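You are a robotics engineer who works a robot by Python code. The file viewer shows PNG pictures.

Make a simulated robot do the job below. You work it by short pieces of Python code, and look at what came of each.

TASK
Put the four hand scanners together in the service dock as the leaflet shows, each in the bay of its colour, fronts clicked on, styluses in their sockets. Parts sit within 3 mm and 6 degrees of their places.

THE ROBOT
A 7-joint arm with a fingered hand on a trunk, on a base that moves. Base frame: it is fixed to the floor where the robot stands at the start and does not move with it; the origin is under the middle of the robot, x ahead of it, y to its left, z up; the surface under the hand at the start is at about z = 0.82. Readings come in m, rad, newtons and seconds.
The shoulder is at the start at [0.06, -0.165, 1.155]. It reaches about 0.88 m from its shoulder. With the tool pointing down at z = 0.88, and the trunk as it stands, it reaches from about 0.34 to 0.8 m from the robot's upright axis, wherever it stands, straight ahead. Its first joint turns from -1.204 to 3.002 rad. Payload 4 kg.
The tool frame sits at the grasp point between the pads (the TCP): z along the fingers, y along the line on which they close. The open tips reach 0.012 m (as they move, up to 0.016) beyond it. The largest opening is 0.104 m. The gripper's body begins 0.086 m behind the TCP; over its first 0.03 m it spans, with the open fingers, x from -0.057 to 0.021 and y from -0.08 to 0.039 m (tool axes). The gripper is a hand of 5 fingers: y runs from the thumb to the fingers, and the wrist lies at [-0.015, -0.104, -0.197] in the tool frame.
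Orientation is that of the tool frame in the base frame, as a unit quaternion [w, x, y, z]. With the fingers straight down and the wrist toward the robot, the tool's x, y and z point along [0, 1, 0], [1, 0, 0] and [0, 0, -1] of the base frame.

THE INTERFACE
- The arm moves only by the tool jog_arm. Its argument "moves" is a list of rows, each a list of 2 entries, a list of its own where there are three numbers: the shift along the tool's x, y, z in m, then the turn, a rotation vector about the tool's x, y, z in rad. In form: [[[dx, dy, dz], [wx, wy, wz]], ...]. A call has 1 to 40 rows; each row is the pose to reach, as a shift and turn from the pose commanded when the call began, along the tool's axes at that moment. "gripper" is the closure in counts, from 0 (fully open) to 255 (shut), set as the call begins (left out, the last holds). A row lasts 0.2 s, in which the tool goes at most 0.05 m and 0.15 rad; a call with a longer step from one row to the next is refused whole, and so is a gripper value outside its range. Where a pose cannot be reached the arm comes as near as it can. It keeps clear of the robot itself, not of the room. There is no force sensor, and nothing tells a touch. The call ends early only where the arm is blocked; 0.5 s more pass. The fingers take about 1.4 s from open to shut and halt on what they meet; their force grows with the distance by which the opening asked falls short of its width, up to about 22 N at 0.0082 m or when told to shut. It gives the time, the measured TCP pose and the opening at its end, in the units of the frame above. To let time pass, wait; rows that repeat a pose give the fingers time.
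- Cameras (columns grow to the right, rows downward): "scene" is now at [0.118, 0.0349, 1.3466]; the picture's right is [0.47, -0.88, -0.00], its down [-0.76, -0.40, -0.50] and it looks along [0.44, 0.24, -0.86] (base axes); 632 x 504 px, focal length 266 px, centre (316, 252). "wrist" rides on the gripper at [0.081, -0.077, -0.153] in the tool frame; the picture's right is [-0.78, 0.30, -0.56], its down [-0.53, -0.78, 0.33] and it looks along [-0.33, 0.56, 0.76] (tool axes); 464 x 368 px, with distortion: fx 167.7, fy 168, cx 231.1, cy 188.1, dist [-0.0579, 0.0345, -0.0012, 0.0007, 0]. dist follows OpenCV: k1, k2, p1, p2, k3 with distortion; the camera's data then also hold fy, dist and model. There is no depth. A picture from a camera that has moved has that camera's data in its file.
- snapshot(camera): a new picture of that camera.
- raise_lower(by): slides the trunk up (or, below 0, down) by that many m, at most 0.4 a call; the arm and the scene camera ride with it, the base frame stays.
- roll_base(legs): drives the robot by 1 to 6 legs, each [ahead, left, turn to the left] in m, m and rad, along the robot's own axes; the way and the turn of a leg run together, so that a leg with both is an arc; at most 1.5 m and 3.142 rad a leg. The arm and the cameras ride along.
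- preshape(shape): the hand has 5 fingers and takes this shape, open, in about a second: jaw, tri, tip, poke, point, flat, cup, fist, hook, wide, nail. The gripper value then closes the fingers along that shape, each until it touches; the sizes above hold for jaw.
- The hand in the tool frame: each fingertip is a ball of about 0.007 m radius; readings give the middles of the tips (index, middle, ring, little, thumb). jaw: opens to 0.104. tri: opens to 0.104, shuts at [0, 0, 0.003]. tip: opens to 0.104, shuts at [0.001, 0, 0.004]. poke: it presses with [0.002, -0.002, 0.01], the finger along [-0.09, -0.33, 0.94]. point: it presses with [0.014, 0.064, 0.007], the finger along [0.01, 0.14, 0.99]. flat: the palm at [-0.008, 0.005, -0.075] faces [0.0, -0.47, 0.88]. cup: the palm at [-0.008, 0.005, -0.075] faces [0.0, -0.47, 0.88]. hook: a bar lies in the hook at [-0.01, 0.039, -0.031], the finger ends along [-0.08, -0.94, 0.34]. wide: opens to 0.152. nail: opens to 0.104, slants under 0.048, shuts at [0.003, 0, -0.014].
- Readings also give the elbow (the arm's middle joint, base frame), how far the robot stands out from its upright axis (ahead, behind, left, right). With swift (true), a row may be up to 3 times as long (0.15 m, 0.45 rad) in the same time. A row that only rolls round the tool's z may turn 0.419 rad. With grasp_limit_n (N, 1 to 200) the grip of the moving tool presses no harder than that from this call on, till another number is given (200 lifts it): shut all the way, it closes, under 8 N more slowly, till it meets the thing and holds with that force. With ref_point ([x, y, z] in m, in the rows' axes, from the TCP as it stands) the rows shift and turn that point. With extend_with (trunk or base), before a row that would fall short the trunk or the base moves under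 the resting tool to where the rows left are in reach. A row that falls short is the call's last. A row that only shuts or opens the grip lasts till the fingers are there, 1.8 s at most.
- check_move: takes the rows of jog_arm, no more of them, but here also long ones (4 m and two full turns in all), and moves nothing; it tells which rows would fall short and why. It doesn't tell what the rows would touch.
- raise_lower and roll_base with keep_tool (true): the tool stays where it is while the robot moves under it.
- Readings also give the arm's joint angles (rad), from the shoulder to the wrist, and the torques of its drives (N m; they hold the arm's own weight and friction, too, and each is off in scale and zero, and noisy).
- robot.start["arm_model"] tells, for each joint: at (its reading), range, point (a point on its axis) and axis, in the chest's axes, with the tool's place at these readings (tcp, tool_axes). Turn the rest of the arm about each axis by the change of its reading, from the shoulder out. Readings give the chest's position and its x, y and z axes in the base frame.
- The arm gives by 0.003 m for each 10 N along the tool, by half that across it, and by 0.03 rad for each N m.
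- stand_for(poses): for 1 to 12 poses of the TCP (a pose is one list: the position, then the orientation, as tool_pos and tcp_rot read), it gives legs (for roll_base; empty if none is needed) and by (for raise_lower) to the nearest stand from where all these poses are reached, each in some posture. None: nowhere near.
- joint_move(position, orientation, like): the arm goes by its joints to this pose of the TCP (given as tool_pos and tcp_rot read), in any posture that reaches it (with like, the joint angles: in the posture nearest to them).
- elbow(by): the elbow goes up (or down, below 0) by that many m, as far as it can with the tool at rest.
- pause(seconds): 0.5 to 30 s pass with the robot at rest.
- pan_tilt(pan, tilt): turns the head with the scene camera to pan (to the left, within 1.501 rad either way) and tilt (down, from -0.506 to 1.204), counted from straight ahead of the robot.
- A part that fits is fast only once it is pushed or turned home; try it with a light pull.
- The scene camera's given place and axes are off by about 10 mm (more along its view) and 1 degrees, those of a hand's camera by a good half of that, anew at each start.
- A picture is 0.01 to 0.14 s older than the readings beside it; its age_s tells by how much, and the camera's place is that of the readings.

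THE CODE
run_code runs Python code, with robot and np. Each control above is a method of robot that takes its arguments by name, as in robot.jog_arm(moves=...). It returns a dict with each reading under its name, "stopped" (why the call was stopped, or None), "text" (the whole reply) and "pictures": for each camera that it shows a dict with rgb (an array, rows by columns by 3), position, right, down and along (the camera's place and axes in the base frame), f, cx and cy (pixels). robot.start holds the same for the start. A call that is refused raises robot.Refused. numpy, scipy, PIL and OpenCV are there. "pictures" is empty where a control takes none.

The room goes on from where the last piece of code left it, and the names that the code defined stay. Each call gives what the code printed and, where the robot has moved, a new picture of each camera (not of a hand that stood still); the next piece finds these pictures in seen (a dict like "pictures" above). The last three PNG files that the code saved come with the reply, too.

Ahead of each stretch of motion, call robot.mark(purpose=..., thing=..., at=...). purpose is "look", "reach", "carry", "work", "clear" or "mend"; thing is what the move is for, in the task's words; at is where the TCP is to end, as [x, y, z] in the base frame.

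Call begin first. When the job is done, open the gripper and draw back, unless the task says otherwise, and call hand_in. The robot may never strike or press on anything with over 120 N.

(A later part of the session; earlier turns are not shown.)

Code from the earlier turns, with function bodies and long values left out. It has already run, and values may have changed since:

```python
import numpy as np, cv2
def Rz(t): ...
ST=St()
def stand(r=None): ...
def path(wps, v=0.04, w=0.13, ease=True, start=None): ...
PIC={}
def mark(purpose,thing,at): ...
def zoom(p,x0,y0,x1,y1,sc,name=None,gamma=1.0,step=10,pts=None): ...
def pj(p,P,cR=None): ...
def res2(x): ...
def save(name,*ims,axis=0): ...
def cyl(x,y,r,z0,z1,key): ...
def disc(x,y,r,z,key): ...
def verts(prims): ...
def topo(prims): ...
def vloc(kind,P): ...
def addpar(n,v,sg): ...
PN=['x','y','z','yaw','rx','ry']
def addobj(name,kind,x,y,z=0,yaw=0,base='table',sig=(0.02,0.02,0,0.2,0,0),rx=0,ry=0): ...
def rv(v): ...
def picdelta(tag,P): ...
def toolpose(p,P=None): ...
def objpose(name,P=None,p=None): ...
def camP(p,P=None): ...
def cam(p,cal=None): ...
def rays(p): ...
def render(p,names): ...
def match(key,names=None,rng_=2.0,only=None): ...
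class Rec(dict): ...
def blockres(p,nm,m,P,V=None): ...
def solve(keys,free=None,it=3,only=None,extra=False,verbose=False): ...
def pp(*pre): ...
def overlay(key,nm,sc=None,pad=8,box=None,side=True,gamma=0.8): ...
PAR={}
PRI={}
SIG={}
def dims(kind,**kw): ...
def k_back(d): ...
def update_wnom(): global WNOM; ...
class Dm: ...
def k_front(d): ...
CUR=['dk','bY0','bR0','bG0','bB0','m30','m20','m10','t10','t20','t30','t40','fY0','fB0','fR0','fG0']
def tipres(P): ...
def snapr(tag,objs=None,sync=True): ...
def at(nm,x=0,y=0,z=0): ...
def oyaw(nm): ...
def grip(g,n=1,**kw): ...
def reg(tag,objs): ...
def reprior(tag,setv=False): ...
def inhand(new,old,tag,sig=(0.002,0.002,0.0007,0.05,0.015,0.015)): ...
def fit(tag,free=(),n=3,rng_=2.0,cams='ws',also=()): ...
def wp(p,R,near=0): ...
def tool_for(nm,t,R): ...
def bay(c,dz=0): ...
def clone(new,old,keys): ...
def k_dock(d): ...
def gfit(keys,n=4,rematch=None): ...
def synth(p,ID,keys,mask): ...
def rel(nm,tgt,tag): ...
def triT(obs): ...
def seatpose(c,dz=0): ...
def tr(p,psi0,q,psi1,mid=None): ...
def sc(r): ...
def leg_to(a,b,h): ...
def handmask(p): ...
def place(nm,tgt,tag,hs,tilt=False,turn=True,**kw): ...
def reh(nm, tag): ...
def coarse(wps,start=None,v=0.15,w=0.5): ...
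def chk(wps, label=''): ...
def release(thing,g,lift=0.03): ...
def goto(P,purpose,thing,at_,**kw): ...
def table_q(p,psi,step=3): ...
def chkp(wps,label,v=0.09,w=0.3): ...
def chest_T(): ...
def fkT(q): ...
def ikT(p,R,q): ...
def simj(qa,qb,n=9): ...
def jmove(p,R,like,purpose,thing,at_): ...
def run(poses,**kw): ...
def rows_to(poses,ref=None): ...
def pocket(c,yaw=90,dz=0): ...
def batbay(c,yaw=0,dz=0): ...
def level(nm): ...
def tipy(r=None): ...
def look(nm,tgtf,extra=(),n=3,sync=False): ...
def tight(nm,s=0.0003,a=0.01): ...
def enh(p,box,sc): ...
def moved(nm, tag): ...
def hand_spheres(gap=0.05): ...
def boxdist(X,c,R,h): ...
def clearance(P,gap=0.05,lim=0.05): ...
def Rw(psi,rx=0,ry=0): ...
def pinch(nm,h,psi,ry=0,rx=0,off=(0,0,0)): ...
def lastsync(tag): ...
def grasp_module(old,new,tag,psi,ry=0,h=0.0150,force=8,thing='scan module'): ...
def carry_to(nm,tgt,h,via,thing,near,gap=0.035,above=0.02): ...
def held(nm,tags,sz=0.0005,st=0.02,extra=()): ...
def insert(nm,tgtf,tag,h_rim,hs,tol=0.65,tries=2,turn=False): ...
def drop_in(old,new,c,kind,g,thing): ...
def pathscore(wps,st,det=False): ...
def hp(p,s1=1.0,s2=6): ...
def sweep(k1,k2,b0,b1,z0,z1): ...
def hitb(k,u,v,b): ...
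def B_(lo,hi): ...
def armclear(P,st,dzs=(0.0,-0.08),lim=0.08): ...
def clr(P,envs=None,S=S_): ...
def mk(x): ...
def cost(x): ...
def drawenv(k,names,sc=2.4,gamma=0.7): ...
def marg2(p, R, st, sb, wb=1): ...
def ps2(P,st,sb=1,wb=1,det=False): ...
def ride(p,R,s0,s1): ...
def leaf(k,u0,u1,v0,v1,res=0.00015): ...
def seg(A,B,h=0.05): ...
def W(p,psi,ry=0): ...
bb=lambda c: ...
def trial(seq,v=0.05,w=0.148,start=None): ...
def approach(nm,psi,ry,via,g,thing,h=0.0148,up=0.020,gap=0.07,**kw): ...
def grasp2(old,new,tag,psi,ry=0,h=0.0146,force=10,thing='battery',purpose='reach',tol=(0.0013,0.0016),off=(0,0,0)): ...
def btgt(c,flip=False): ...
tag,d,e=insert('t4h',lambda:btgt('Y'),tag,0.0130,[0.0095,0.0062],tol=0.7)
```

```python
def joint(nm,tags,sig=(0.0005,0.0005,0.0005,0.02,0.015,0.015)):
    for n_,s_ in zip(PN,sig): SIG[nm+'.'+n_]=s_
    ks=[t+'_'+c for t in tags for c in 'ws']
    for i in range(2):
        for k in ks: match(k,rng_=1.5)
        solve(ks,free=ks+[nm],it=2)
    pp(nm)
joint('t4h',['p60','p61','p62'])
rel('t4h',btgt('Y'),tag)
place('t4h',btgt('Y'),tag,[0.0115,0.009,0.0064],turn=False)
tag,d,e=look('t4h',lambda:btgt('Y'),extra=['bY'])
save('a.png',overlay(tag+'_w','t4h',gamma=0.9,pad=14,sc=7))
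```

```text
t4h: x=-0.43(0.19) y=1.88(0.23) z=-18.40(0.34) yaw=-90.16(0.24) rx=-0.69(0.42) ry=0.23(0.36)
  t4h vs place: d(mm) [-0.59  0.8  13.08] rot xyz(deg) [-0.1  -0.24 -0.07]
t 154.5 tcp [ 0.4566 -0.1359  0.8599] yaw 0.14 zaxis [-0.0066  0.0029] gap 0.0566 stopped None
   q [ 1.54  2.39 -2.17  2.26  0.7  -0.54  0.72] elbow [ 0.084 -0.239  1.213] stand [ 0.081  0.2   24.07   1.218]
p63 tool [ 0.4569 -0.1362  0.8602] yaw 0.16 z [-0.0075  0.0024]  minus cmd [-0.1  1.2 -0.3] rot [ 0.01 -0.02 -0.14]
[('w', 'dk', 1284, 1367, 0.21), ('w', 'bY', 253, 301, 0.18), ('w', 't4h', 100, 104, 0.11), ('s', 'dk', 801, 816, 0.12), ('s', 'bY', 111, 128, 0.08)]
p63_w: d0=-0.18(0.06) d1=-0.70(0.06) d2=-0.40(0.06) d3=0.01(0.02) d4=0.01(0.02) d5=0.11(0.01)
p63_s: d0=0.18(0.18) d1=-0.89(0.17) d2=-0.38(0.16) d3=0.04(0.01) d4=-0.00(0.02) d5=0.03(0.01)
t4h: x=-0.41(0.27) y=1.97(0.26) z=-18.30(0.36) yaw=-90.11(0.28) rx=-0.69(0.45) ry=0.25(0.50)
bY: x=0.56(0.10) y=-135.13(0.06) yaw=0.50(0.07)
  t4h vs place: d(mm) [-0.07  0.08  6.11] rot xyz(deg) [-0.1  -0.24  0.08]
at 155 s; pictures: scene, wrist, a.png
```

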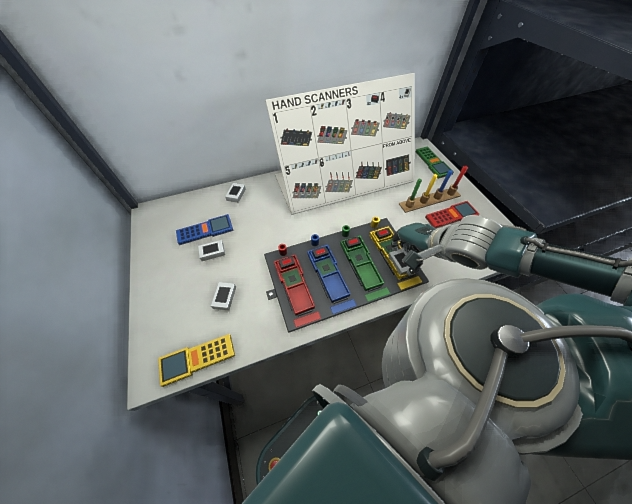

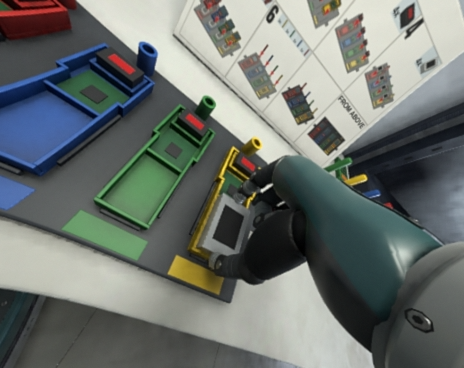

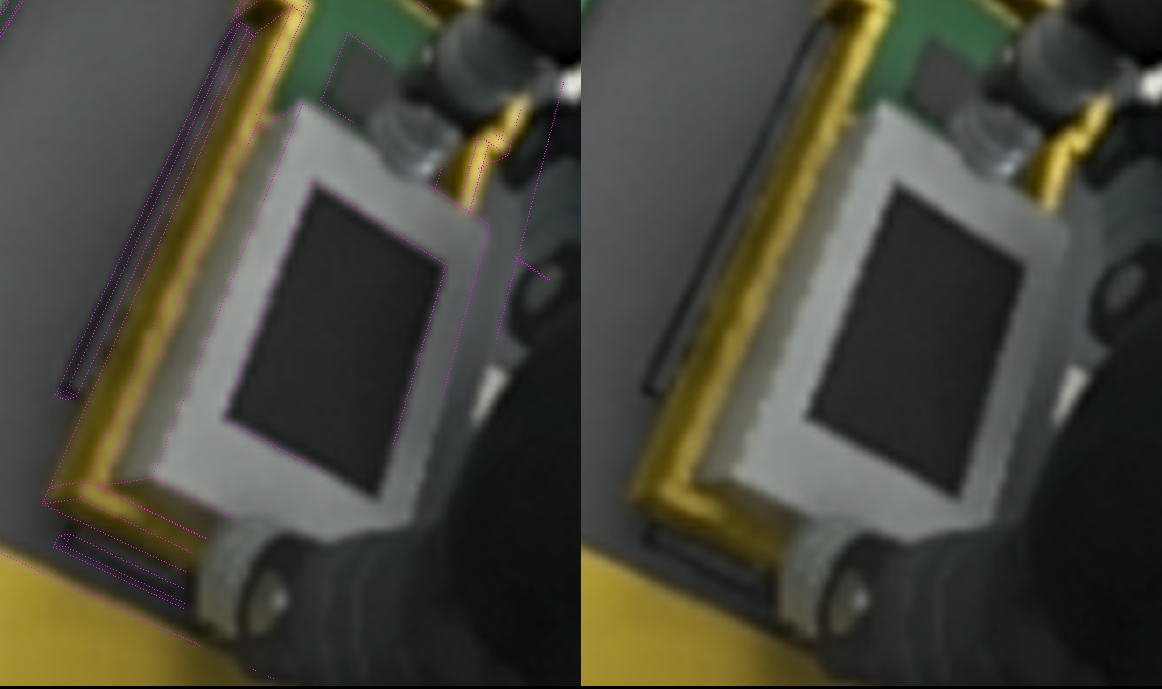

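```python
tag=drop_in('t4h','tY','Y','bat',84,'battery (yellow scanner)')
save('a.png',overlay(tag+'_w','tY',gamma=0.9,pad=14,sc=7))
```

```text
t 156.0 tcp [ 0.4567 -0.1363  0.8597] yaw 0.14 zaxis [-0.0055  0.0012] gap 0.0713 stopped None
   q [ 1.54  2.39 -2.17  2.26  0.7  -0.54  0.72] elbow [ 0.087 -0.24   1.217] stand [ 0.08   0.201 24.074  1.218]
   tips [[-0.0001, 0.0403, 0.0037], [-0.009, -0.0034, -0.0471], [-0.0252, -0.0062, -0.057], [-0.0369, -0.0083, -0.0641], [-0.0001, -0.0431, 0.0029]]
p64 tool [ 0.457  -0.1366  0.86  ] yaw 0.19 z [-0.0079  0.0021]  minus cmd [ 0.   0.8 -0.5] rot [-0.01 -0.   -0.11]
[('w', 'dk', 1257, 1338, 0.23), ('w', 'bY', 275, 317, 0.15), ('w', 'tY', 114, 116, 0.09), ('s', 'dk', 797, 811, 0.12), ('s', 'bY', 108, 126, 0.07), ('s', 'tY', 3, 3, 0.1)]
p64_w: d0=-0.34(0.06) d1=-0.88(0.06) d2=-0.60(0.06) d3=-0.00(0.02) d4=-0.00(0.02) d5=0.11(0.01)
p64_s: d0=0.10(0.18) d1=-0.81(0.17) d2=-0.33(0.16) d3=0.04(0.01) d4=-0.01(0.02) d5=0.03(0.01)
bY: x=0.61(0.09) y=-135.17(0.05) yaw=0.55(0.06)
tY: x=-40.77(0.20) y=0.01(0.21) z=2.04(0.43) yaw=0.45(0.26)
at 156 s; pictures: scene, wrist, a.png
```

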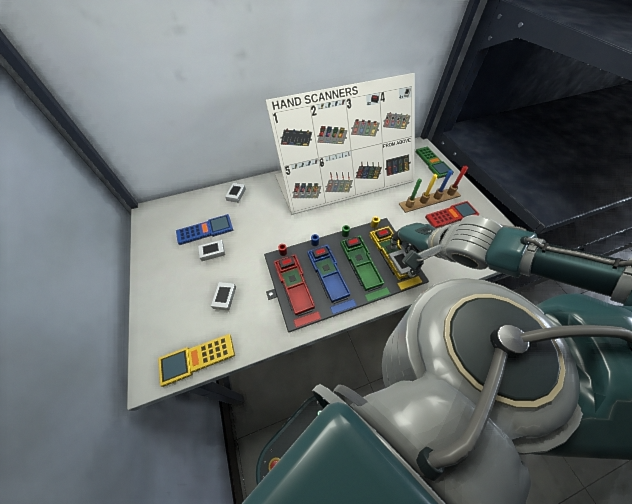

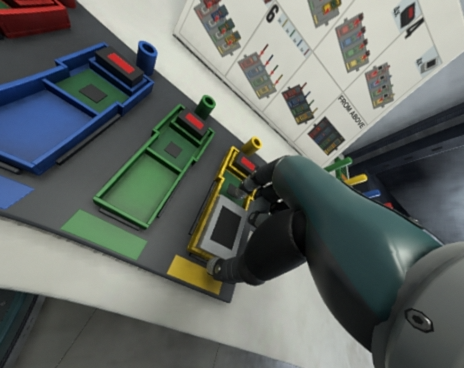

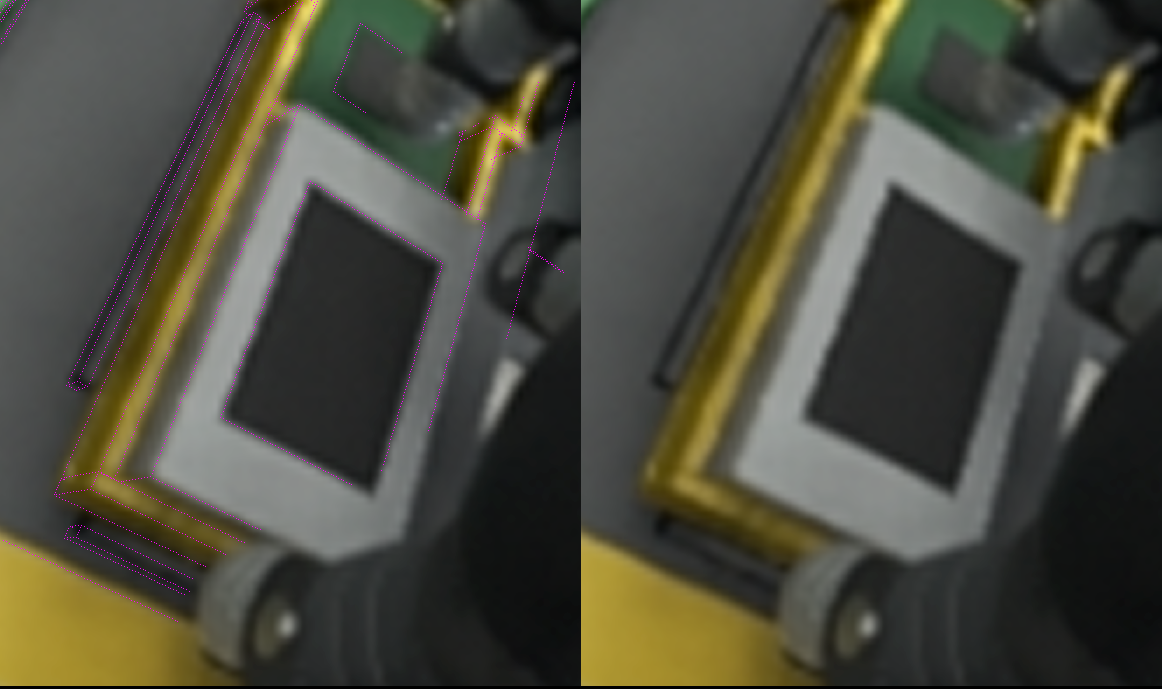

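```python
def grasp2(old,new,tag,psi,ry=0,h=0.0146,force=10,thing='battery',purpose='reach',tol=(0.0013,0.0018),off=(0,0,0),g=None,bias=0.0):
    lastsync(tag); G=pinch(old,h,psi,ry,off=off)
    goto(path([(*(G+[0,0,bias]),psi,0,ry)],v=0.012),purpose,thing,G,**({'gripper':g} if g is not None else {}))
    for i in range(2):
        tag=look(old,None); G=pinch(old,h,psi,ry,off=off); e=toolpose(PIC[tag+'_w'])[0]-G; print('   off the grasp point',(e*1000).round(1))
        if -tol[1]<e[2]<tol[0] and np.abs(e[:2]).max()<0.0025: break
        if i==1: return tag
        lastsync(tag); run([(G,Rw(psi,0,ry))])
    grip(255,grasp_limit_n=force)
    tag=look(old,None)
    inhand(new,old,tag,sig=(0.0006,0.0006,0.0005,0.02,0.02,0.02)); pp(new); print('tipy',tipy())
    lastsync(tag); return tag
lastsync(tag); p0=ST.cmd[0]
tag=approach('t20',-1.8,0,[(p0[0]+0.001,p0[1],0.885,0,0,0),(0.53,-0.09,0.915,0,0,0),(0.63,0.12,0.915,-1,0,0)],84,'battery',up=0.022)
save('a.png',overlay(tag+'_w','t20',gamma=0.9))
```

```text
clearance {}
15 rows
t 159.6 tcp [0.6728 0.3082 0.8642] yaw -1.76 zaxis [ 0.0048 -0.0041] gap 0.0713 stopped None
   q [ 1.54  0.68 -2.    1.76  0.75 -1.23  1.84] elbow [0.536 0.011 1.199] stand [ 0.083  0.206 24.066  1.218]
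p65 tool [0.6732 0.3084 0.8633] yaw -1.68 z [ 0.0009 -0.0047]  minus cmd [1.4 0.6 0.4] rot [-0.27 -0.05  0.12]
[('w', 'dk', 277, 294, 0.16), ('w', 't20', 131, 160, 0.09), ('s', 'dk', 514, 558, 0.12), ('s', 't20', 18, 25, 0.08)]
p65_w: d0=-0.86(0.16) d1=-2.09(0.13) d2=0.11(0.12) d3=0.03(0.03) d4=-0.00(0.03) d5=-0.04(0.02)
p65_s: d0=0.09(0.29) d1=-0.53(0.32) d2=-0.02(0.21) d3=0.00(0.03) d4=0.00(0.03) d5=0.00(0.02)
t20: x=671.94(0.10) y=308.14(0.10) yaw=88.24(0.24)
grasp at [0.6719 0.3081 0.8409] yaw 88.2 tipy 0.0013999999999999985
at 160 s; pictures: scene, wrist, a.png
```

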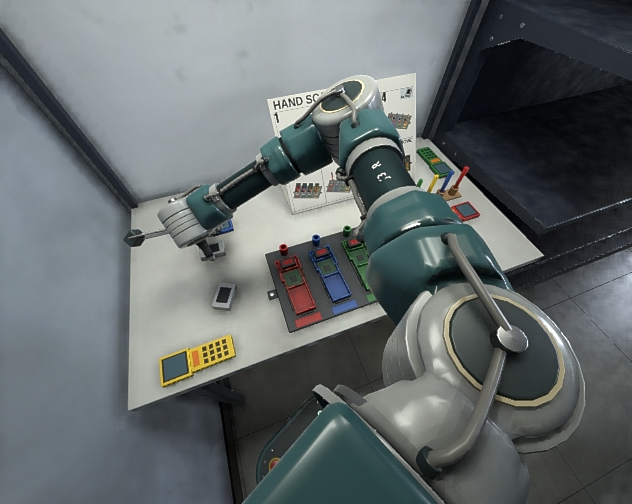

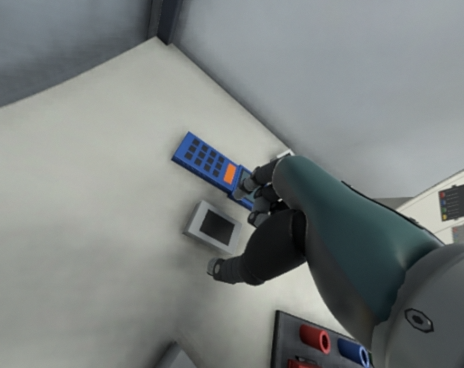

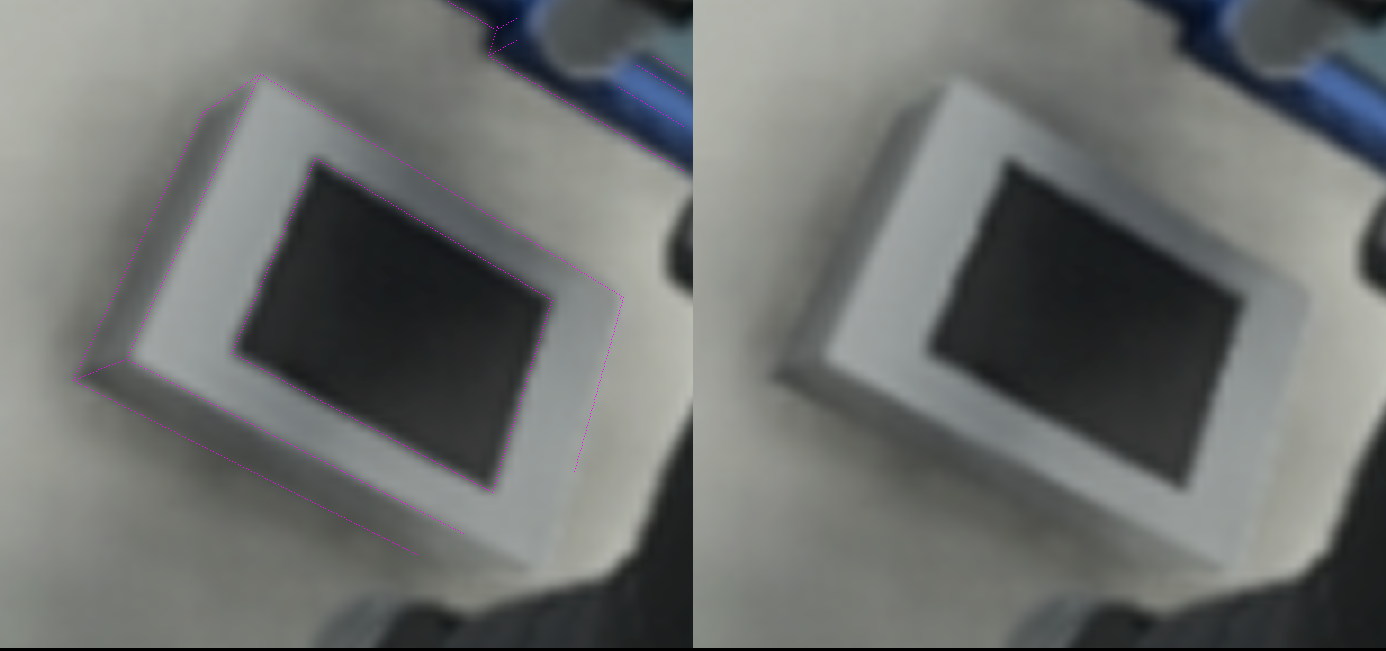

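```python
tag=grasp2('t20','t2h',tag,-1.8,0,g=120)
save('a.png',overlay(tag+'_w',[o for o in CUR if o[:2]=='t2'][0],gamma=0.9))
```

```text
t 161.6 tcp [0.6719 0.3101 0.8381] yaw -2.18 zaxis [-0.0007 -0.0027] gap 0.0551 stopped None
   q [ 1.49  0.65 -2.02  1.72  0.71 -1.2   1.88] elbow [0.533 0.021 1.185] stand [ 0.083  0.205 24.074  1.219]
p66 tool [0.6716 0.3105 0.8384] yaw -2.29 z [ 0.0001 -0.0026]  minus cmd [-0.3  2.4 -2.3] rot [-0.15 -0.01 -0.49]
[('w', 'dk', 164, 180, 0.22), ('w', 't20', 97, 129, 0.11), ('s', 'dk', 507, 541, 0.12), ('s', 't20', 8, 8, 0.07)]
p66_w: d0=0.91(0.16) d1=-2.17(0.14) d2=-0.92(0.13) d3=-0.04(0.03) d4=0.01(0.03) d5=0.05(0.03)
p66_s: d0=0.30(0.28) d1=-0.82(0.23) d2=-0.05(0.21) d3=0.03(0.02) d4=0.01(0.03) d5=0.02(0.01)
t20: x=671.96(0.13) y=308.21(0.13) yaw=88.24(0.31)
   off the grasp point [ 0.3  0.6 -3. ]
t 162.2 tcp [0.6723 0.3076 0.8417] yaw -1.61 zaxis [ 0.0011 -0.0017] gap 0.0551 stopped None
   q [ 1.5   0.66 -2.02  1.73  0.71 -1.2   1.87] elbow [0.534 0.015 1.187] stand [ 0.083  0.205 24.074  1.219]
p67 tool [0.6722 0.3078 0.842 ] yaw -1.68 z [ 0.0004 -0.0005]  minus cmd [ 0.3 -0.4  1.4] rot [-0.03 -0.02  0.12]
[('w', 'dk', 185, 198, 0.18), ('w', 't20', 96, 138, 0.07), ('s', 'dk', 508, 540, 0.11), ('s', 't20', 7, 8, 0.03)]
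p67_w: d0=-0.46(0.16) d1=-0.45(0.13) d2=-0.75(0.12) d3=-0.01(0.03) d4=0.03(0.03) d5=0.02(0.02)
p67_s: d0=0.15(0.28) d1=-0.66(0.25) d2=0.00(0.21) d3=0.01(0.02) d4=0.01(0.03) d5=0.01(0.01)
t20: x=671.89(0.12) y=308.06(0.12) yaw=88.29(0.30)
   off the grasp point [-0.2 -0.6  0.9]
t 163.6 tcp [0.6724 0.308  0.8416] yaw -1.77 zaxis [-0.0004  0.0045] gap 0.0345 stopped None
   q [ 1.5   0.66 -2.02  1.73  0.71 -1.2   1.87] elbow [0.534 0.015 1.187] stand [ 0.084  0.205 24.074  1.219]
   tips [[0.0003, 0.0243, 0.0047], [-0.0097, -0.0043, -0.05], [-0.0256, -0.0069, -0.0572], [-0.0357, -0.0081, -0.0646], [0.0, -0.0272, 0.003]]
p68 tool [0.6722 0.3084 0.8419] yaw -1.68 z [0.0012 0.003 ]  minus cmd [0.2 0.2 1.2] rot [ 0.17 -0.07  0.12]
[('w', 'dk', 184, 195, 0.2), ('w', 't20', 88, 111, 0.12), ('s', 'dk', 502, 543, 0.13), ('s', 't20', 7, 8, 0.09)]
p68_w: d0=-0.43(0.16) d1=-1.18(0.14) d2=-0.40(0.12) d3=-0.09(0.03) d4=0.07(0.03) d5=0.07(0.02)
p68_s: d0=0.10(0.28) d1=-0.75(0.26) d2=-0.05(0.21) d3=0.02(0.02) d4=0.01(0.03) d5=0.02(0.01)
t20: x=670.27(0.14) y=307.97(0.12) yaw=88.11(0.32)
t2h: x=0.38(0.00) y=1.30(0.00) z=-18.86(0.00) yaw=-0.29(0.00) rx=-0.00(0.00) ry=0.08(0.00)
tipy 0.00145
at 164 s; pictures: scene, wrist, a.png
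```

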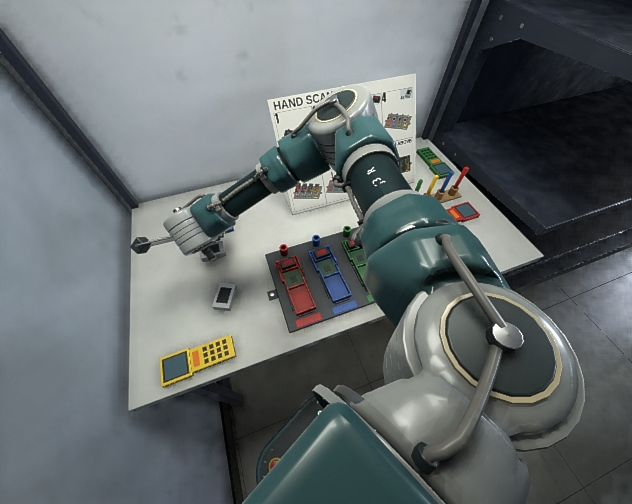

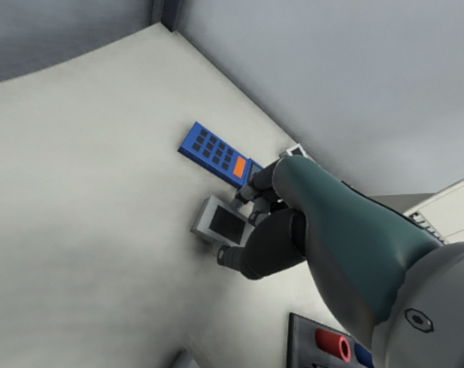

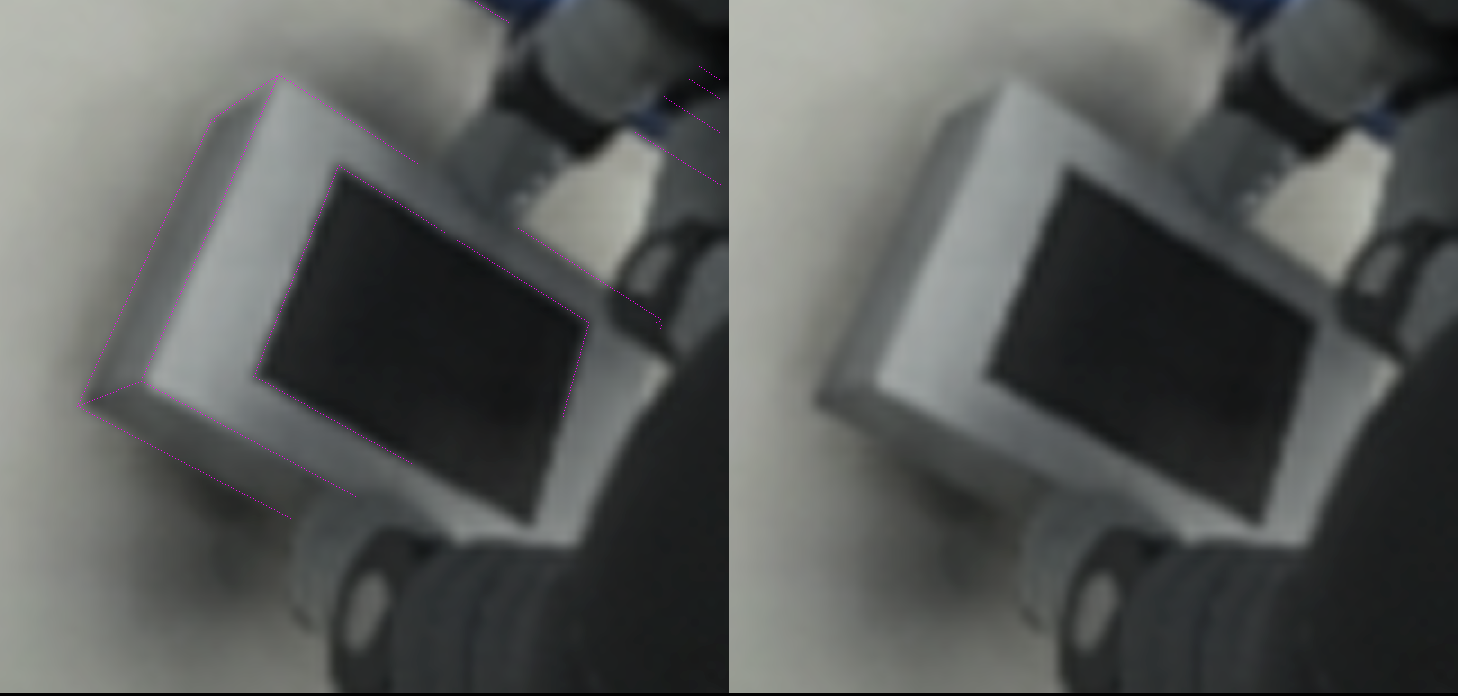

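```python
tg=lambda:btgt('B',True)
carry_to('t2h',tg(),0.021,[(0.670,0.305,0.868,0,0,0),(0.60,0.21,0.91,35,0,0)],'battery',near=90,gap=0.04,above=0.018)
tag,d,e=look('t2h',tg,extra=['bB'])
save('a.png',overlay(tag+'_w','t2h',gamma=0.9,pad=14,sc=7))
```

```text
[ 0.4568  0.0432  0.8756 91.5161  0.0039  0.082 ]
clearance {}
14 rows
t 166.9 tcp [0.4551 0.0448 0.8741] yaw 91.58 zaxis [-0.0011  0.0043] gap 0.0344 stopped None
   q [ 1.68  1.89 -2.19  2.2   1.86 -0.81 -1.15] elbow [ 0.254 -0.254  1.198] stand [ 0.082  0.201 24.074  1.221]
p69 tool [0.4554 0.0443 0.8733] yaw 91.58 z [-0.0011  0.0029]  minus cmd [-1.3  1.1 -2.3] rot [ 0.17 -0.02  0.06]
[('w', 'dk', 1095, 1155, 0.14), ('w', 'bB', 131, 157, 0.36), ('w', 't2h', 68, 88, 0.07), ('s', 'dk', 474, 501, 0.13), ('s', 'bB', 33, 47, 0.13), ('s', 't2h', 22, 22, 0.07)]
p69_w: d0=0.02(0.08) d1=-0.07(0.07) d2=0.58(0.08) d3=0.05(0.01) d4=0.02(0.02) d5=0.01(0.01)
p69_s: d0=0.23(0.20) d1=-0.57(0.19) d2=-0.40(0.21) d3=0.03(0.01) d4=-0.00(0.02) d5=-0.00(0.01)
t2h: x=0.54(0.19) y=1.32(0.23) z=-18.81(0.35) yaw=-0.23(0.36) rx=0.36(0.61) ry=0.53(0.48)
bB: x=0.47(0.09) y=44.90(0.14) yaw=1.29(0.12)
  t2h vs place: d(mm) [ 0.87 -0.69 18.47] rot xyz(deg) [0.14 0.46 0.48]
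at 167 s; pictures: scene, wrist, a.png
```

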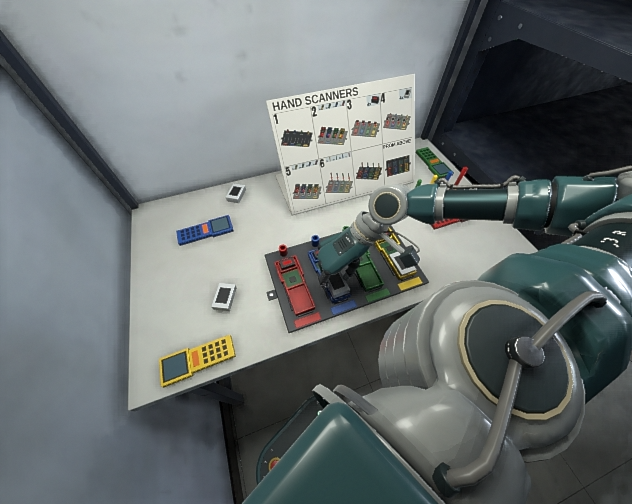

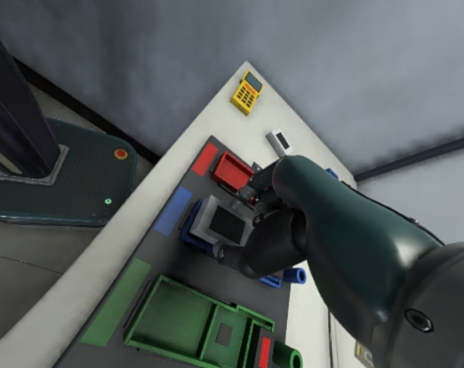

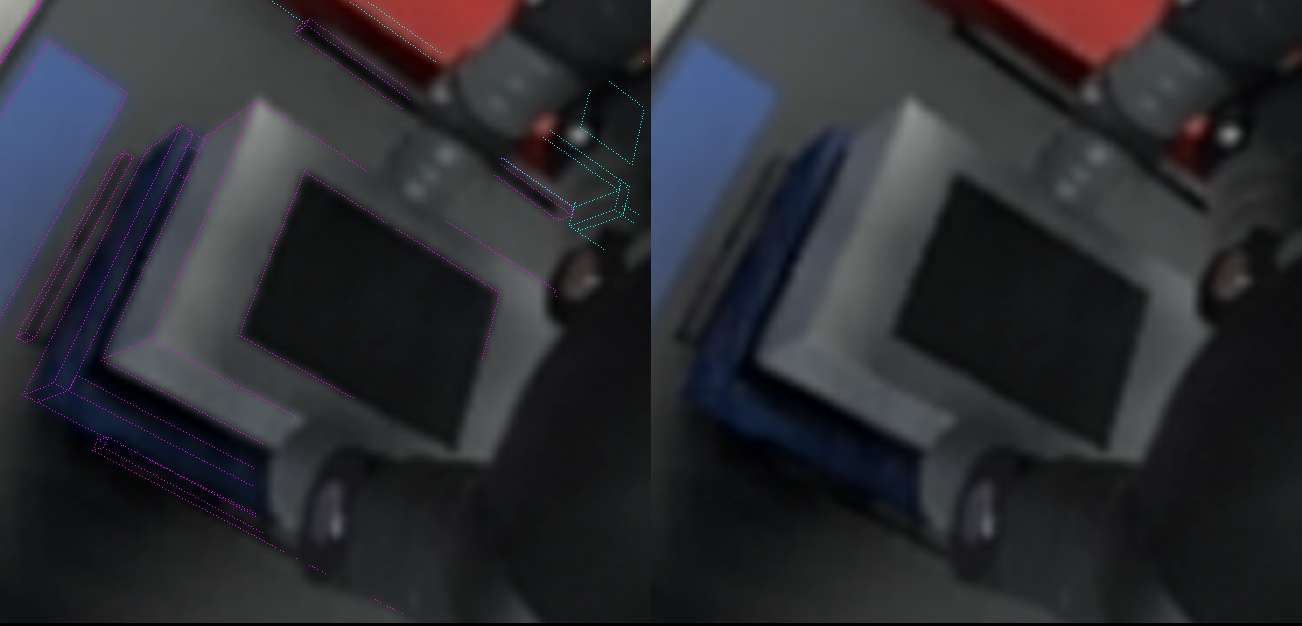

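```python
for n_,v_ in (('x',0.0006),('y',0.04515),('yaw',np.radians(1.55))): PAR['bB.'+n_]=PRI['bB.'+n_]=v_
def fixin(nm,s=0.0002):
    for n_ in PN: PRI[nm+'.'+n_]=PAR[nm+'.'+n_]; SIG[nm+'.'+n_]=s if n_ in 'xyz' else 0.01
def insert2(nm,tg,tag,h_rim,hs,tol=0.9):
    fixin(nm); d,e=rel(nm,tg(),tag)
    place(nm,tg(),tag,[(d[2]/1000+h_rim)/2,h_rim],turn=abs(e[2])>0.8); tag,d,e=look(nm,tg)
    if np.abs(d[:2]).max()>tol+0.35 or abs(e[2])>1.2: return tag,d,e
    place(nm,tg(),tag,hs,turn=False); fixin(nm,0.0006); return look(nm,tg)
tag,d,e=insert2('t2h',tg,tag,0.0135,[0.0112,0.009,0.0066])
save('a.png',overlay(tag+'_w','t2h',gamma=0.7,pad=14,sc=7))
```

```text
t2h vs place: d(mm) [ 1.01 -0.63 18.47] rot xyz(deg) [0.14 0.46 0.22]
t 167.6 tcp [0.4582 0.044  0.8696] yaw 91.58 zaxis [-0.0011  0.0043] gap 0.0344 stopped None
   q [ 1.68  1.88 -2.2   2.18  1.87 -0.8  -1.16] elbow [ 0.259 -0.253  1.198] stand [ 0.082  0.201 24.074  1.221]
p70 tool [0.4573 0.044  0.8696] yaw 91.59 z [-0.0025  0.0036]  minus cmd [0.5 0.9 1.5] rot [-0.01  0.06  0.  ]
[('w', 'dk', 1099, 1135, 0.14), ('w', 't2h', 68, 78, 0.09), ('s', 'dk', 470, 499, 0.12), ('s', 't2h', 23, 24, 0.09)]
p70_w: d0=0.47(0.07) d1=-0.12(0.06) d2=0.26(0.08) d3=-0.07(0.01) d4=-0.06(0.02) d5=0.01(0.01)
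p70_s: d0=0.13(0.20) d1=-0.62(0.19) d2=-0.28(0.21) d3=0.03(0.01) d4=0.00(0.02) d5=0.01(0.01)
t2h: x=0.35(0.13) y=1.49(0.13) z=-18.83(0.18) yaw=-0.05(0.29) rx=0.12(0.42) ry=0.49(0.36)
  t2h vs place: d(mm) [-0.21 -0.56 15.28] rot xyz(deg) [-0.01  0.41  0.42]
t 168.5 tcp [0.4579 0.0427 0.8611] yaw 91.47 zaxis [-0.0011  0.0043] gap 0.0344 stopped None
   q [ 1.59  1.86 -2.14  2.17  1.89 -0.75 -1.19] elbow [ 0.266 -0.255  1.204] stand [ 0.081  0.202 24.074  1.216]
p71 tool [0.4582 0.0427 0.8614] yaw 91.45 z [-0.0027  0.0003]  minus cmd [ 1.6 -0.6  0.2] rot [-0.12  0.07 -0.15]
[('w', 'dk', 1059, 1135, 0.13), ('w', 't2h', 75, 106, 0.21), ('s', 'dk', 500, 526, 0.12), ('s', 't2h', 19, 30, 0.11)]
p71_w: d0=-0.76(0.07) d1=0.10(0.06) d2=0.14(0.08) d3=0.09(0.01) d4=-0.07(0.02) d5=0.11(0.01)
p71_s: d0=0.15(0.20) d1=-0.69(0.19) d2=-0.51(0.20) d3=0.04(0.01) d4=0.00(0.02) d5=0.01(0.01)
t2h: x=-0.36(0.19) y=0.73(0.24) z=-19.10(0.40) yaw=-0.24(0.30) rx=0.09(0.45) ry=1.34(0.39)
  t2h vs place: d(mm) [-1.76 -0.24  6.91] rot xyz(deg) [-0.02  1.26  0.18]
at 169 s; pictures: scene, wrist, a.png
```

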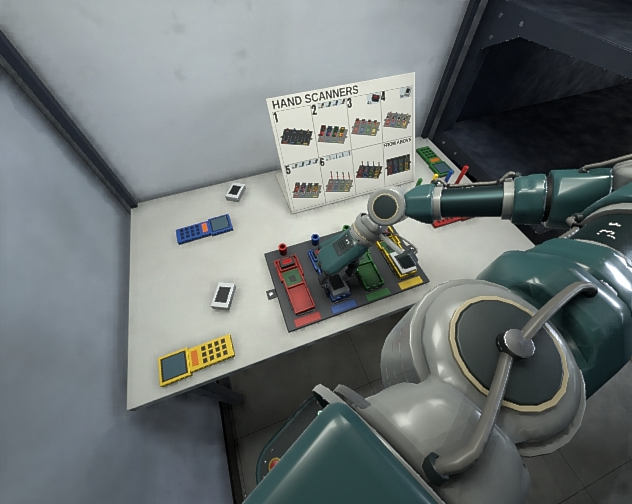

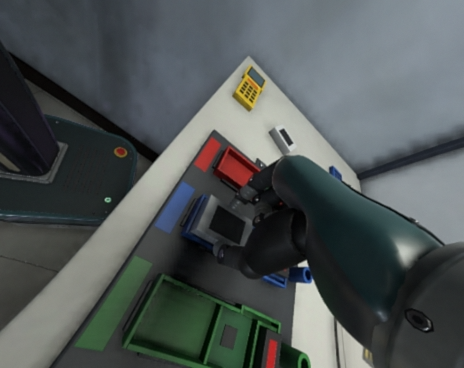

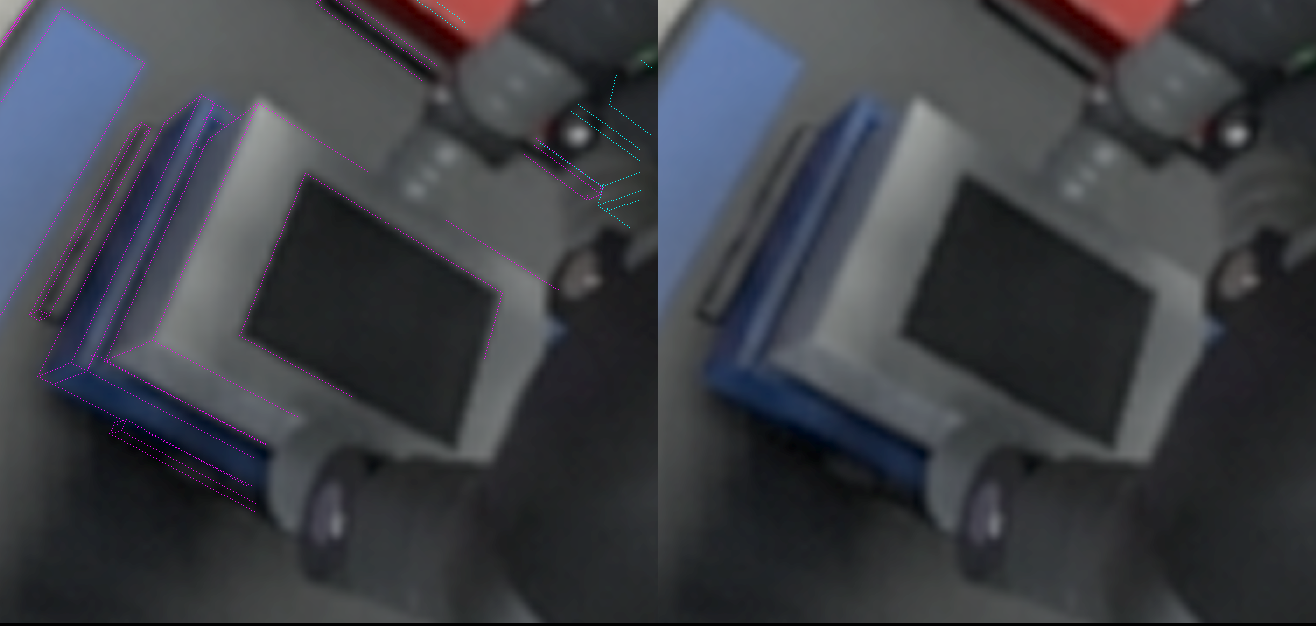

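```python
pts=[tuple(x) for x in pj(PIC['p70_w'],np.array([objpose('t2h',PAR,PIC['p70_w'])[0]]))]
save('a.png',*[zoom(PIC[k],185,185,265,255,7,gamma=0.6,pts=[(208,196),(194,229),(213,207),(205,229),(241,223),(235,244)]) for k in ('p70_w','p71_w')],axis=1)
save('b.png',overlay('p71_s','t2h',gamma=0.6,pad=8,sc=14))
A=PIC['p70_w']['rgb'].astype(np.float32).mean(2); B=PIC['p71_w']['rgb'].astype(np.float32).mean(2)
for nm_,(x0,y0) in {'far label corner':(236,218),'near label corner':(202,224),'left label corner':(209,203)}.items():
    a=cv2.resize(A[y0:y0+10,x0:x0+9],None,fx=10,fy=10,interpolation=cv2.INTER_CUBIC); b=cv2.resize(B[y0-2:y0+12,x0-2:x0+11],None,fx=10,fy=10,interpolation=cv2.INTER_CUBIC)
    r_=cv2.matchTemplate(b,a,cv2.TM_CCOEFF_NORMED); print(nm_,(np.array(cv2.minMaxLoc(r_)[3])-20)/10,r_.max().round(3))
```

```text
far label corner [-0.1  0. ] 0.995
near label corner [ 0.  -0.1] 0.985
left label corner [0. 0.] 0.998
at 169 s; pictures: a.png, b.png
```

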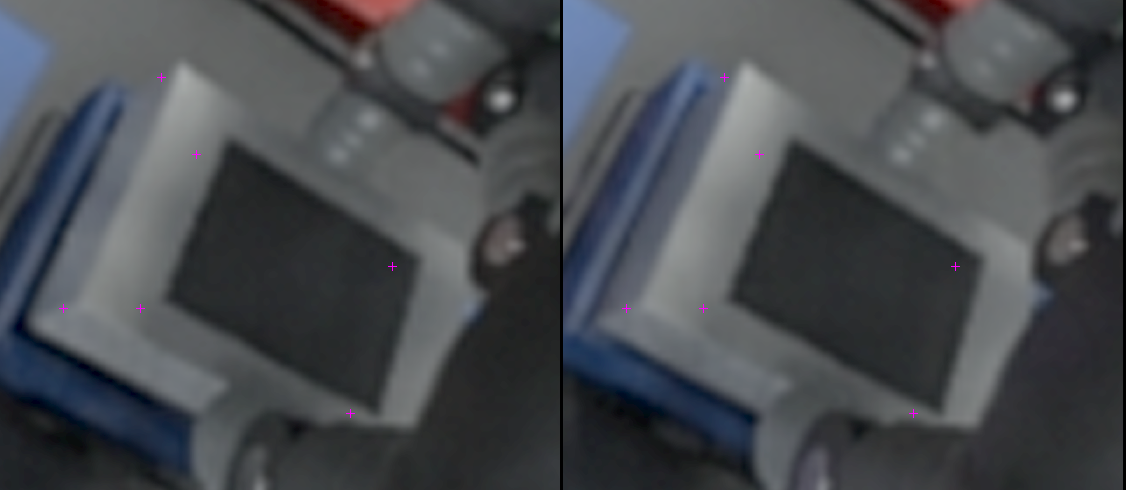

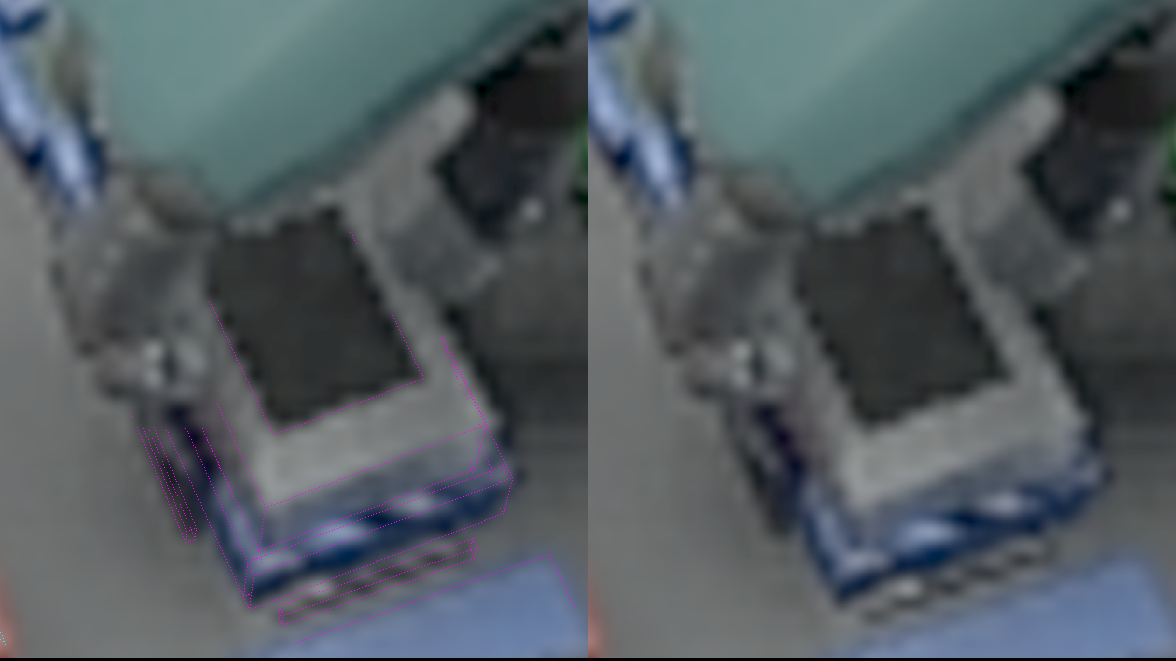

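```python
tag=drop_in('t2h','tB','B','bat',134,'battery (blue scanner)')
save('a.png',overlay(tag+'_w','tB',gamma=0.7,pad=14,sc=7))
for ry in (-15,-20,-25):
    G=pinch('t10',0.014,57,ry); print(ry,end=' '); clearance([(G,Rw(57,0,ry))],0.056)
```

```text
t 170.0 tcp [0.4579 0.0428 0.8614] yaw 91.58 zaxis [-0.0011  0.0043] gap 0.049 stopped None
   q [ 1.6   1.86 -2.14  2.17  1.89 -0.75 -1.19] elbow [ 0.266 -0.255  1.204] stand [ 0.081  0.203 24.074  1.216]
   tips [[0.0001, 0.0321, 0.0048], [-0.0086, -0.004, -0.0478], [-0.0255, -0.0075, -0.0576], [-0.0361, -0.0087, -0.0621], [-0.0004, -0.0327, 0.0035]]
p72 tool [0.4582 0.0428 0.8617] yaw 91.48 z [-0.002   0.0004]  minus cmd [ 1.5 -0.5  0.5] rot [-0.11  0.03 -0.12]
[('w', 'dk', 1058, 1120, 0.14), ('w', 'bB', 146, 187, 0.32), ('w', 'tB', 77, 105, 0.07), ('s', 'dk', 489, 509, 0.12), ('s', 'bB', 42, 51, 0.1), ('s', 'tB', 24, 25, 0.09)]
p72_w: d0=-0.45(0.07) d1=-0.13(0.06) d2=-0.47(0.08) d3=0.08(0.01) d4=-0.05(0.02) d5=0.08(0.01)
p72_s: d0=0.17(0.20) d1=-0.64(0.19) d2=-0.28(0.21) d3=0.03(0.01) d4=-0.00(0.02) d5=0.02(0.01)
bB: x=0.75(0.08) y=45.20(0.11) yaw=1.13(0.10)
tB: x=-39.18(0.21) y=-0.49(0.24) z=1.48(0.41) yaw=0.53(0.40)
-15 clearance {'leaflet': (0.033, 0, [-0.01, -0.1, -0.2]), 'backwall': (0.014, 0, [-0.04, 0.02, -0.04])}
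-20 clearance {'leaflet': (0.047, 0, [-0.01, -0.09, -0.18]), 'backwall': (0.018, 0, [-0.04, 0.02, -0.04])}
-25 clearance {'backwall': (0.023, 0, [-0.04, 0.02, -0.04])}
at 170 s; pictures: scene, wrist, a.png
```

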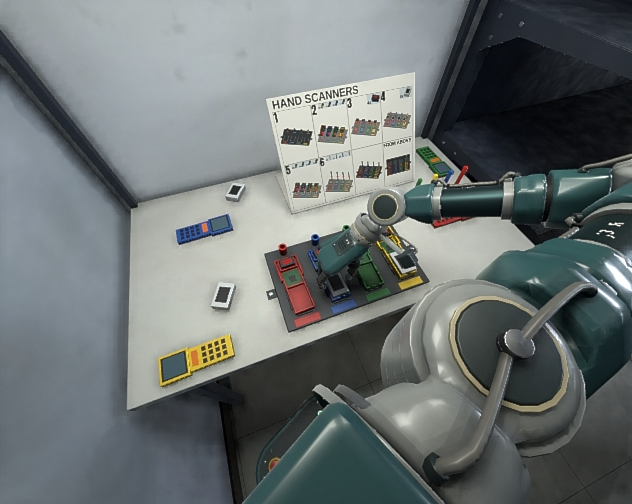

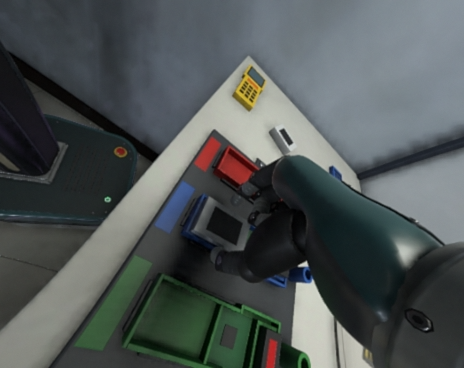

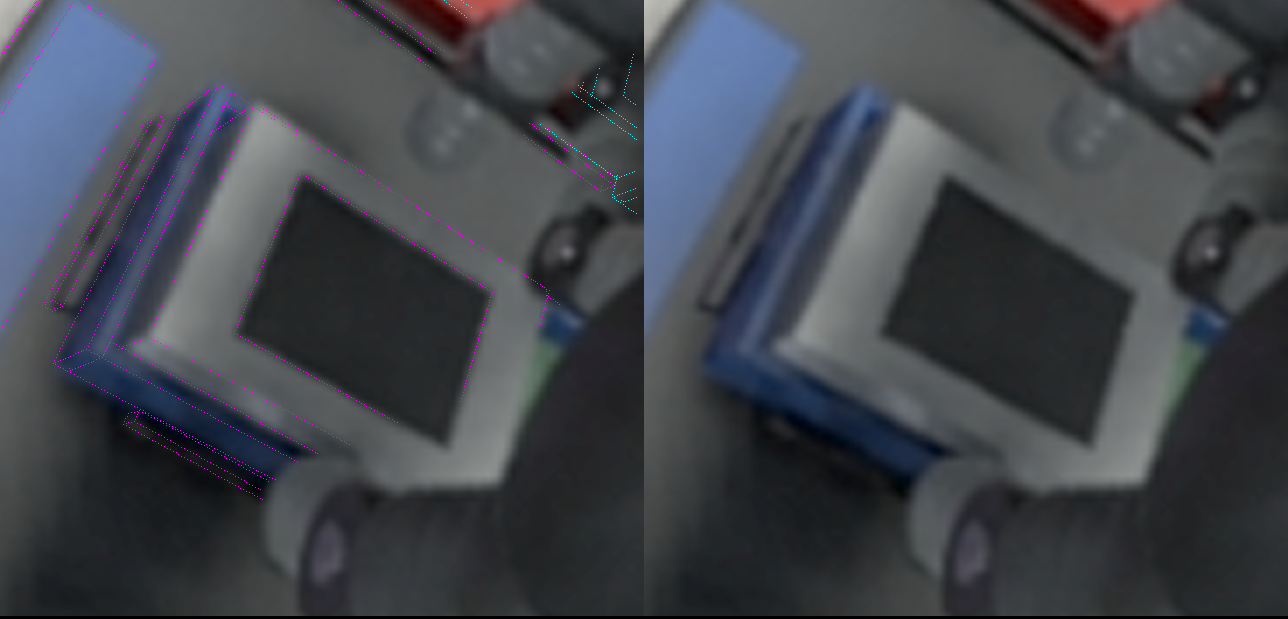

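```python
lastsync(tag); p0=ST.cmd[0]
via=[(p0[0]+0.001,p0[1],0.886,91,0,0),(0.58,0.16,0.925,76,0,-9),(0.77,0.215,0.915,59,0,-22)]
G=pinch('t10',0.014,57,-22)
P=path(via+[(G[0]-0.008,G[1]+0.002,G[2]+0.036,57,0,-22),(G[0]-0.002,G[1],G[2]+0.021,57,0,-22)],v=0.045,w=0.145); c_=clearance(P,0.05); armclear(P,stand(),dzs=(0.0,-0.05,-0.1))
if min([v[0] for v in c_.values()]+[1])>0.015:
    goto(P,'reach','battery',G)
    tag=look('t10',None)
    save('a.png',overlay(tag+'_w','t10',gamma=0.8))
```

```text
clearance {'backwall': (0.022, 12, [-0.04, 0.02, -0.04])}
  arm {'leaflet': (0.064, 12, 13, [0.51, -0.04, 1.12])} margin 0.28
t 173.8 tcp [0.8593 0.2071 0.8594] yaw 57.18 zaxis [ 0.3117 -0.1992] gap 0.0491 stopped None
   q [ 1.45  0.8  -1.93  1.13  1.35 -0.43 -0.12] elbow [ 0.523 -0.028  1.186] stand [ 0.085  0.203 24.074  1.222]
p73 tool [0.8595 0.2069 0.8595] yaw 57.03 z [ 0.3107 -0.2011]  minus cmd [-3.3  0.5 -1.3] rot [0.17 0.22 0.03]
[('w', 't10', 119, 138, 0.19), ('s', 'dk', 593, 605, 0.12)]
p73_w: d0=-0.01(0.10) d1=-0.72(0.09) d2=0.69(0.11) d3=-0.01(0.03) d4=0.02(0.04) d5=0.07(0.02)
p73_s: d0=-0.07(0.23) d1=-0.45(0.30) d2=-0.32(0.19) d3=0.01(0.02) d4=-0.03(0.02) d5=0.02(0.01)
t10: x=865.69(0.18) y=205.78(0.13) yaw=-32.69(0.42)
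at 174 s; pictures: scene, wrist, a.png
```

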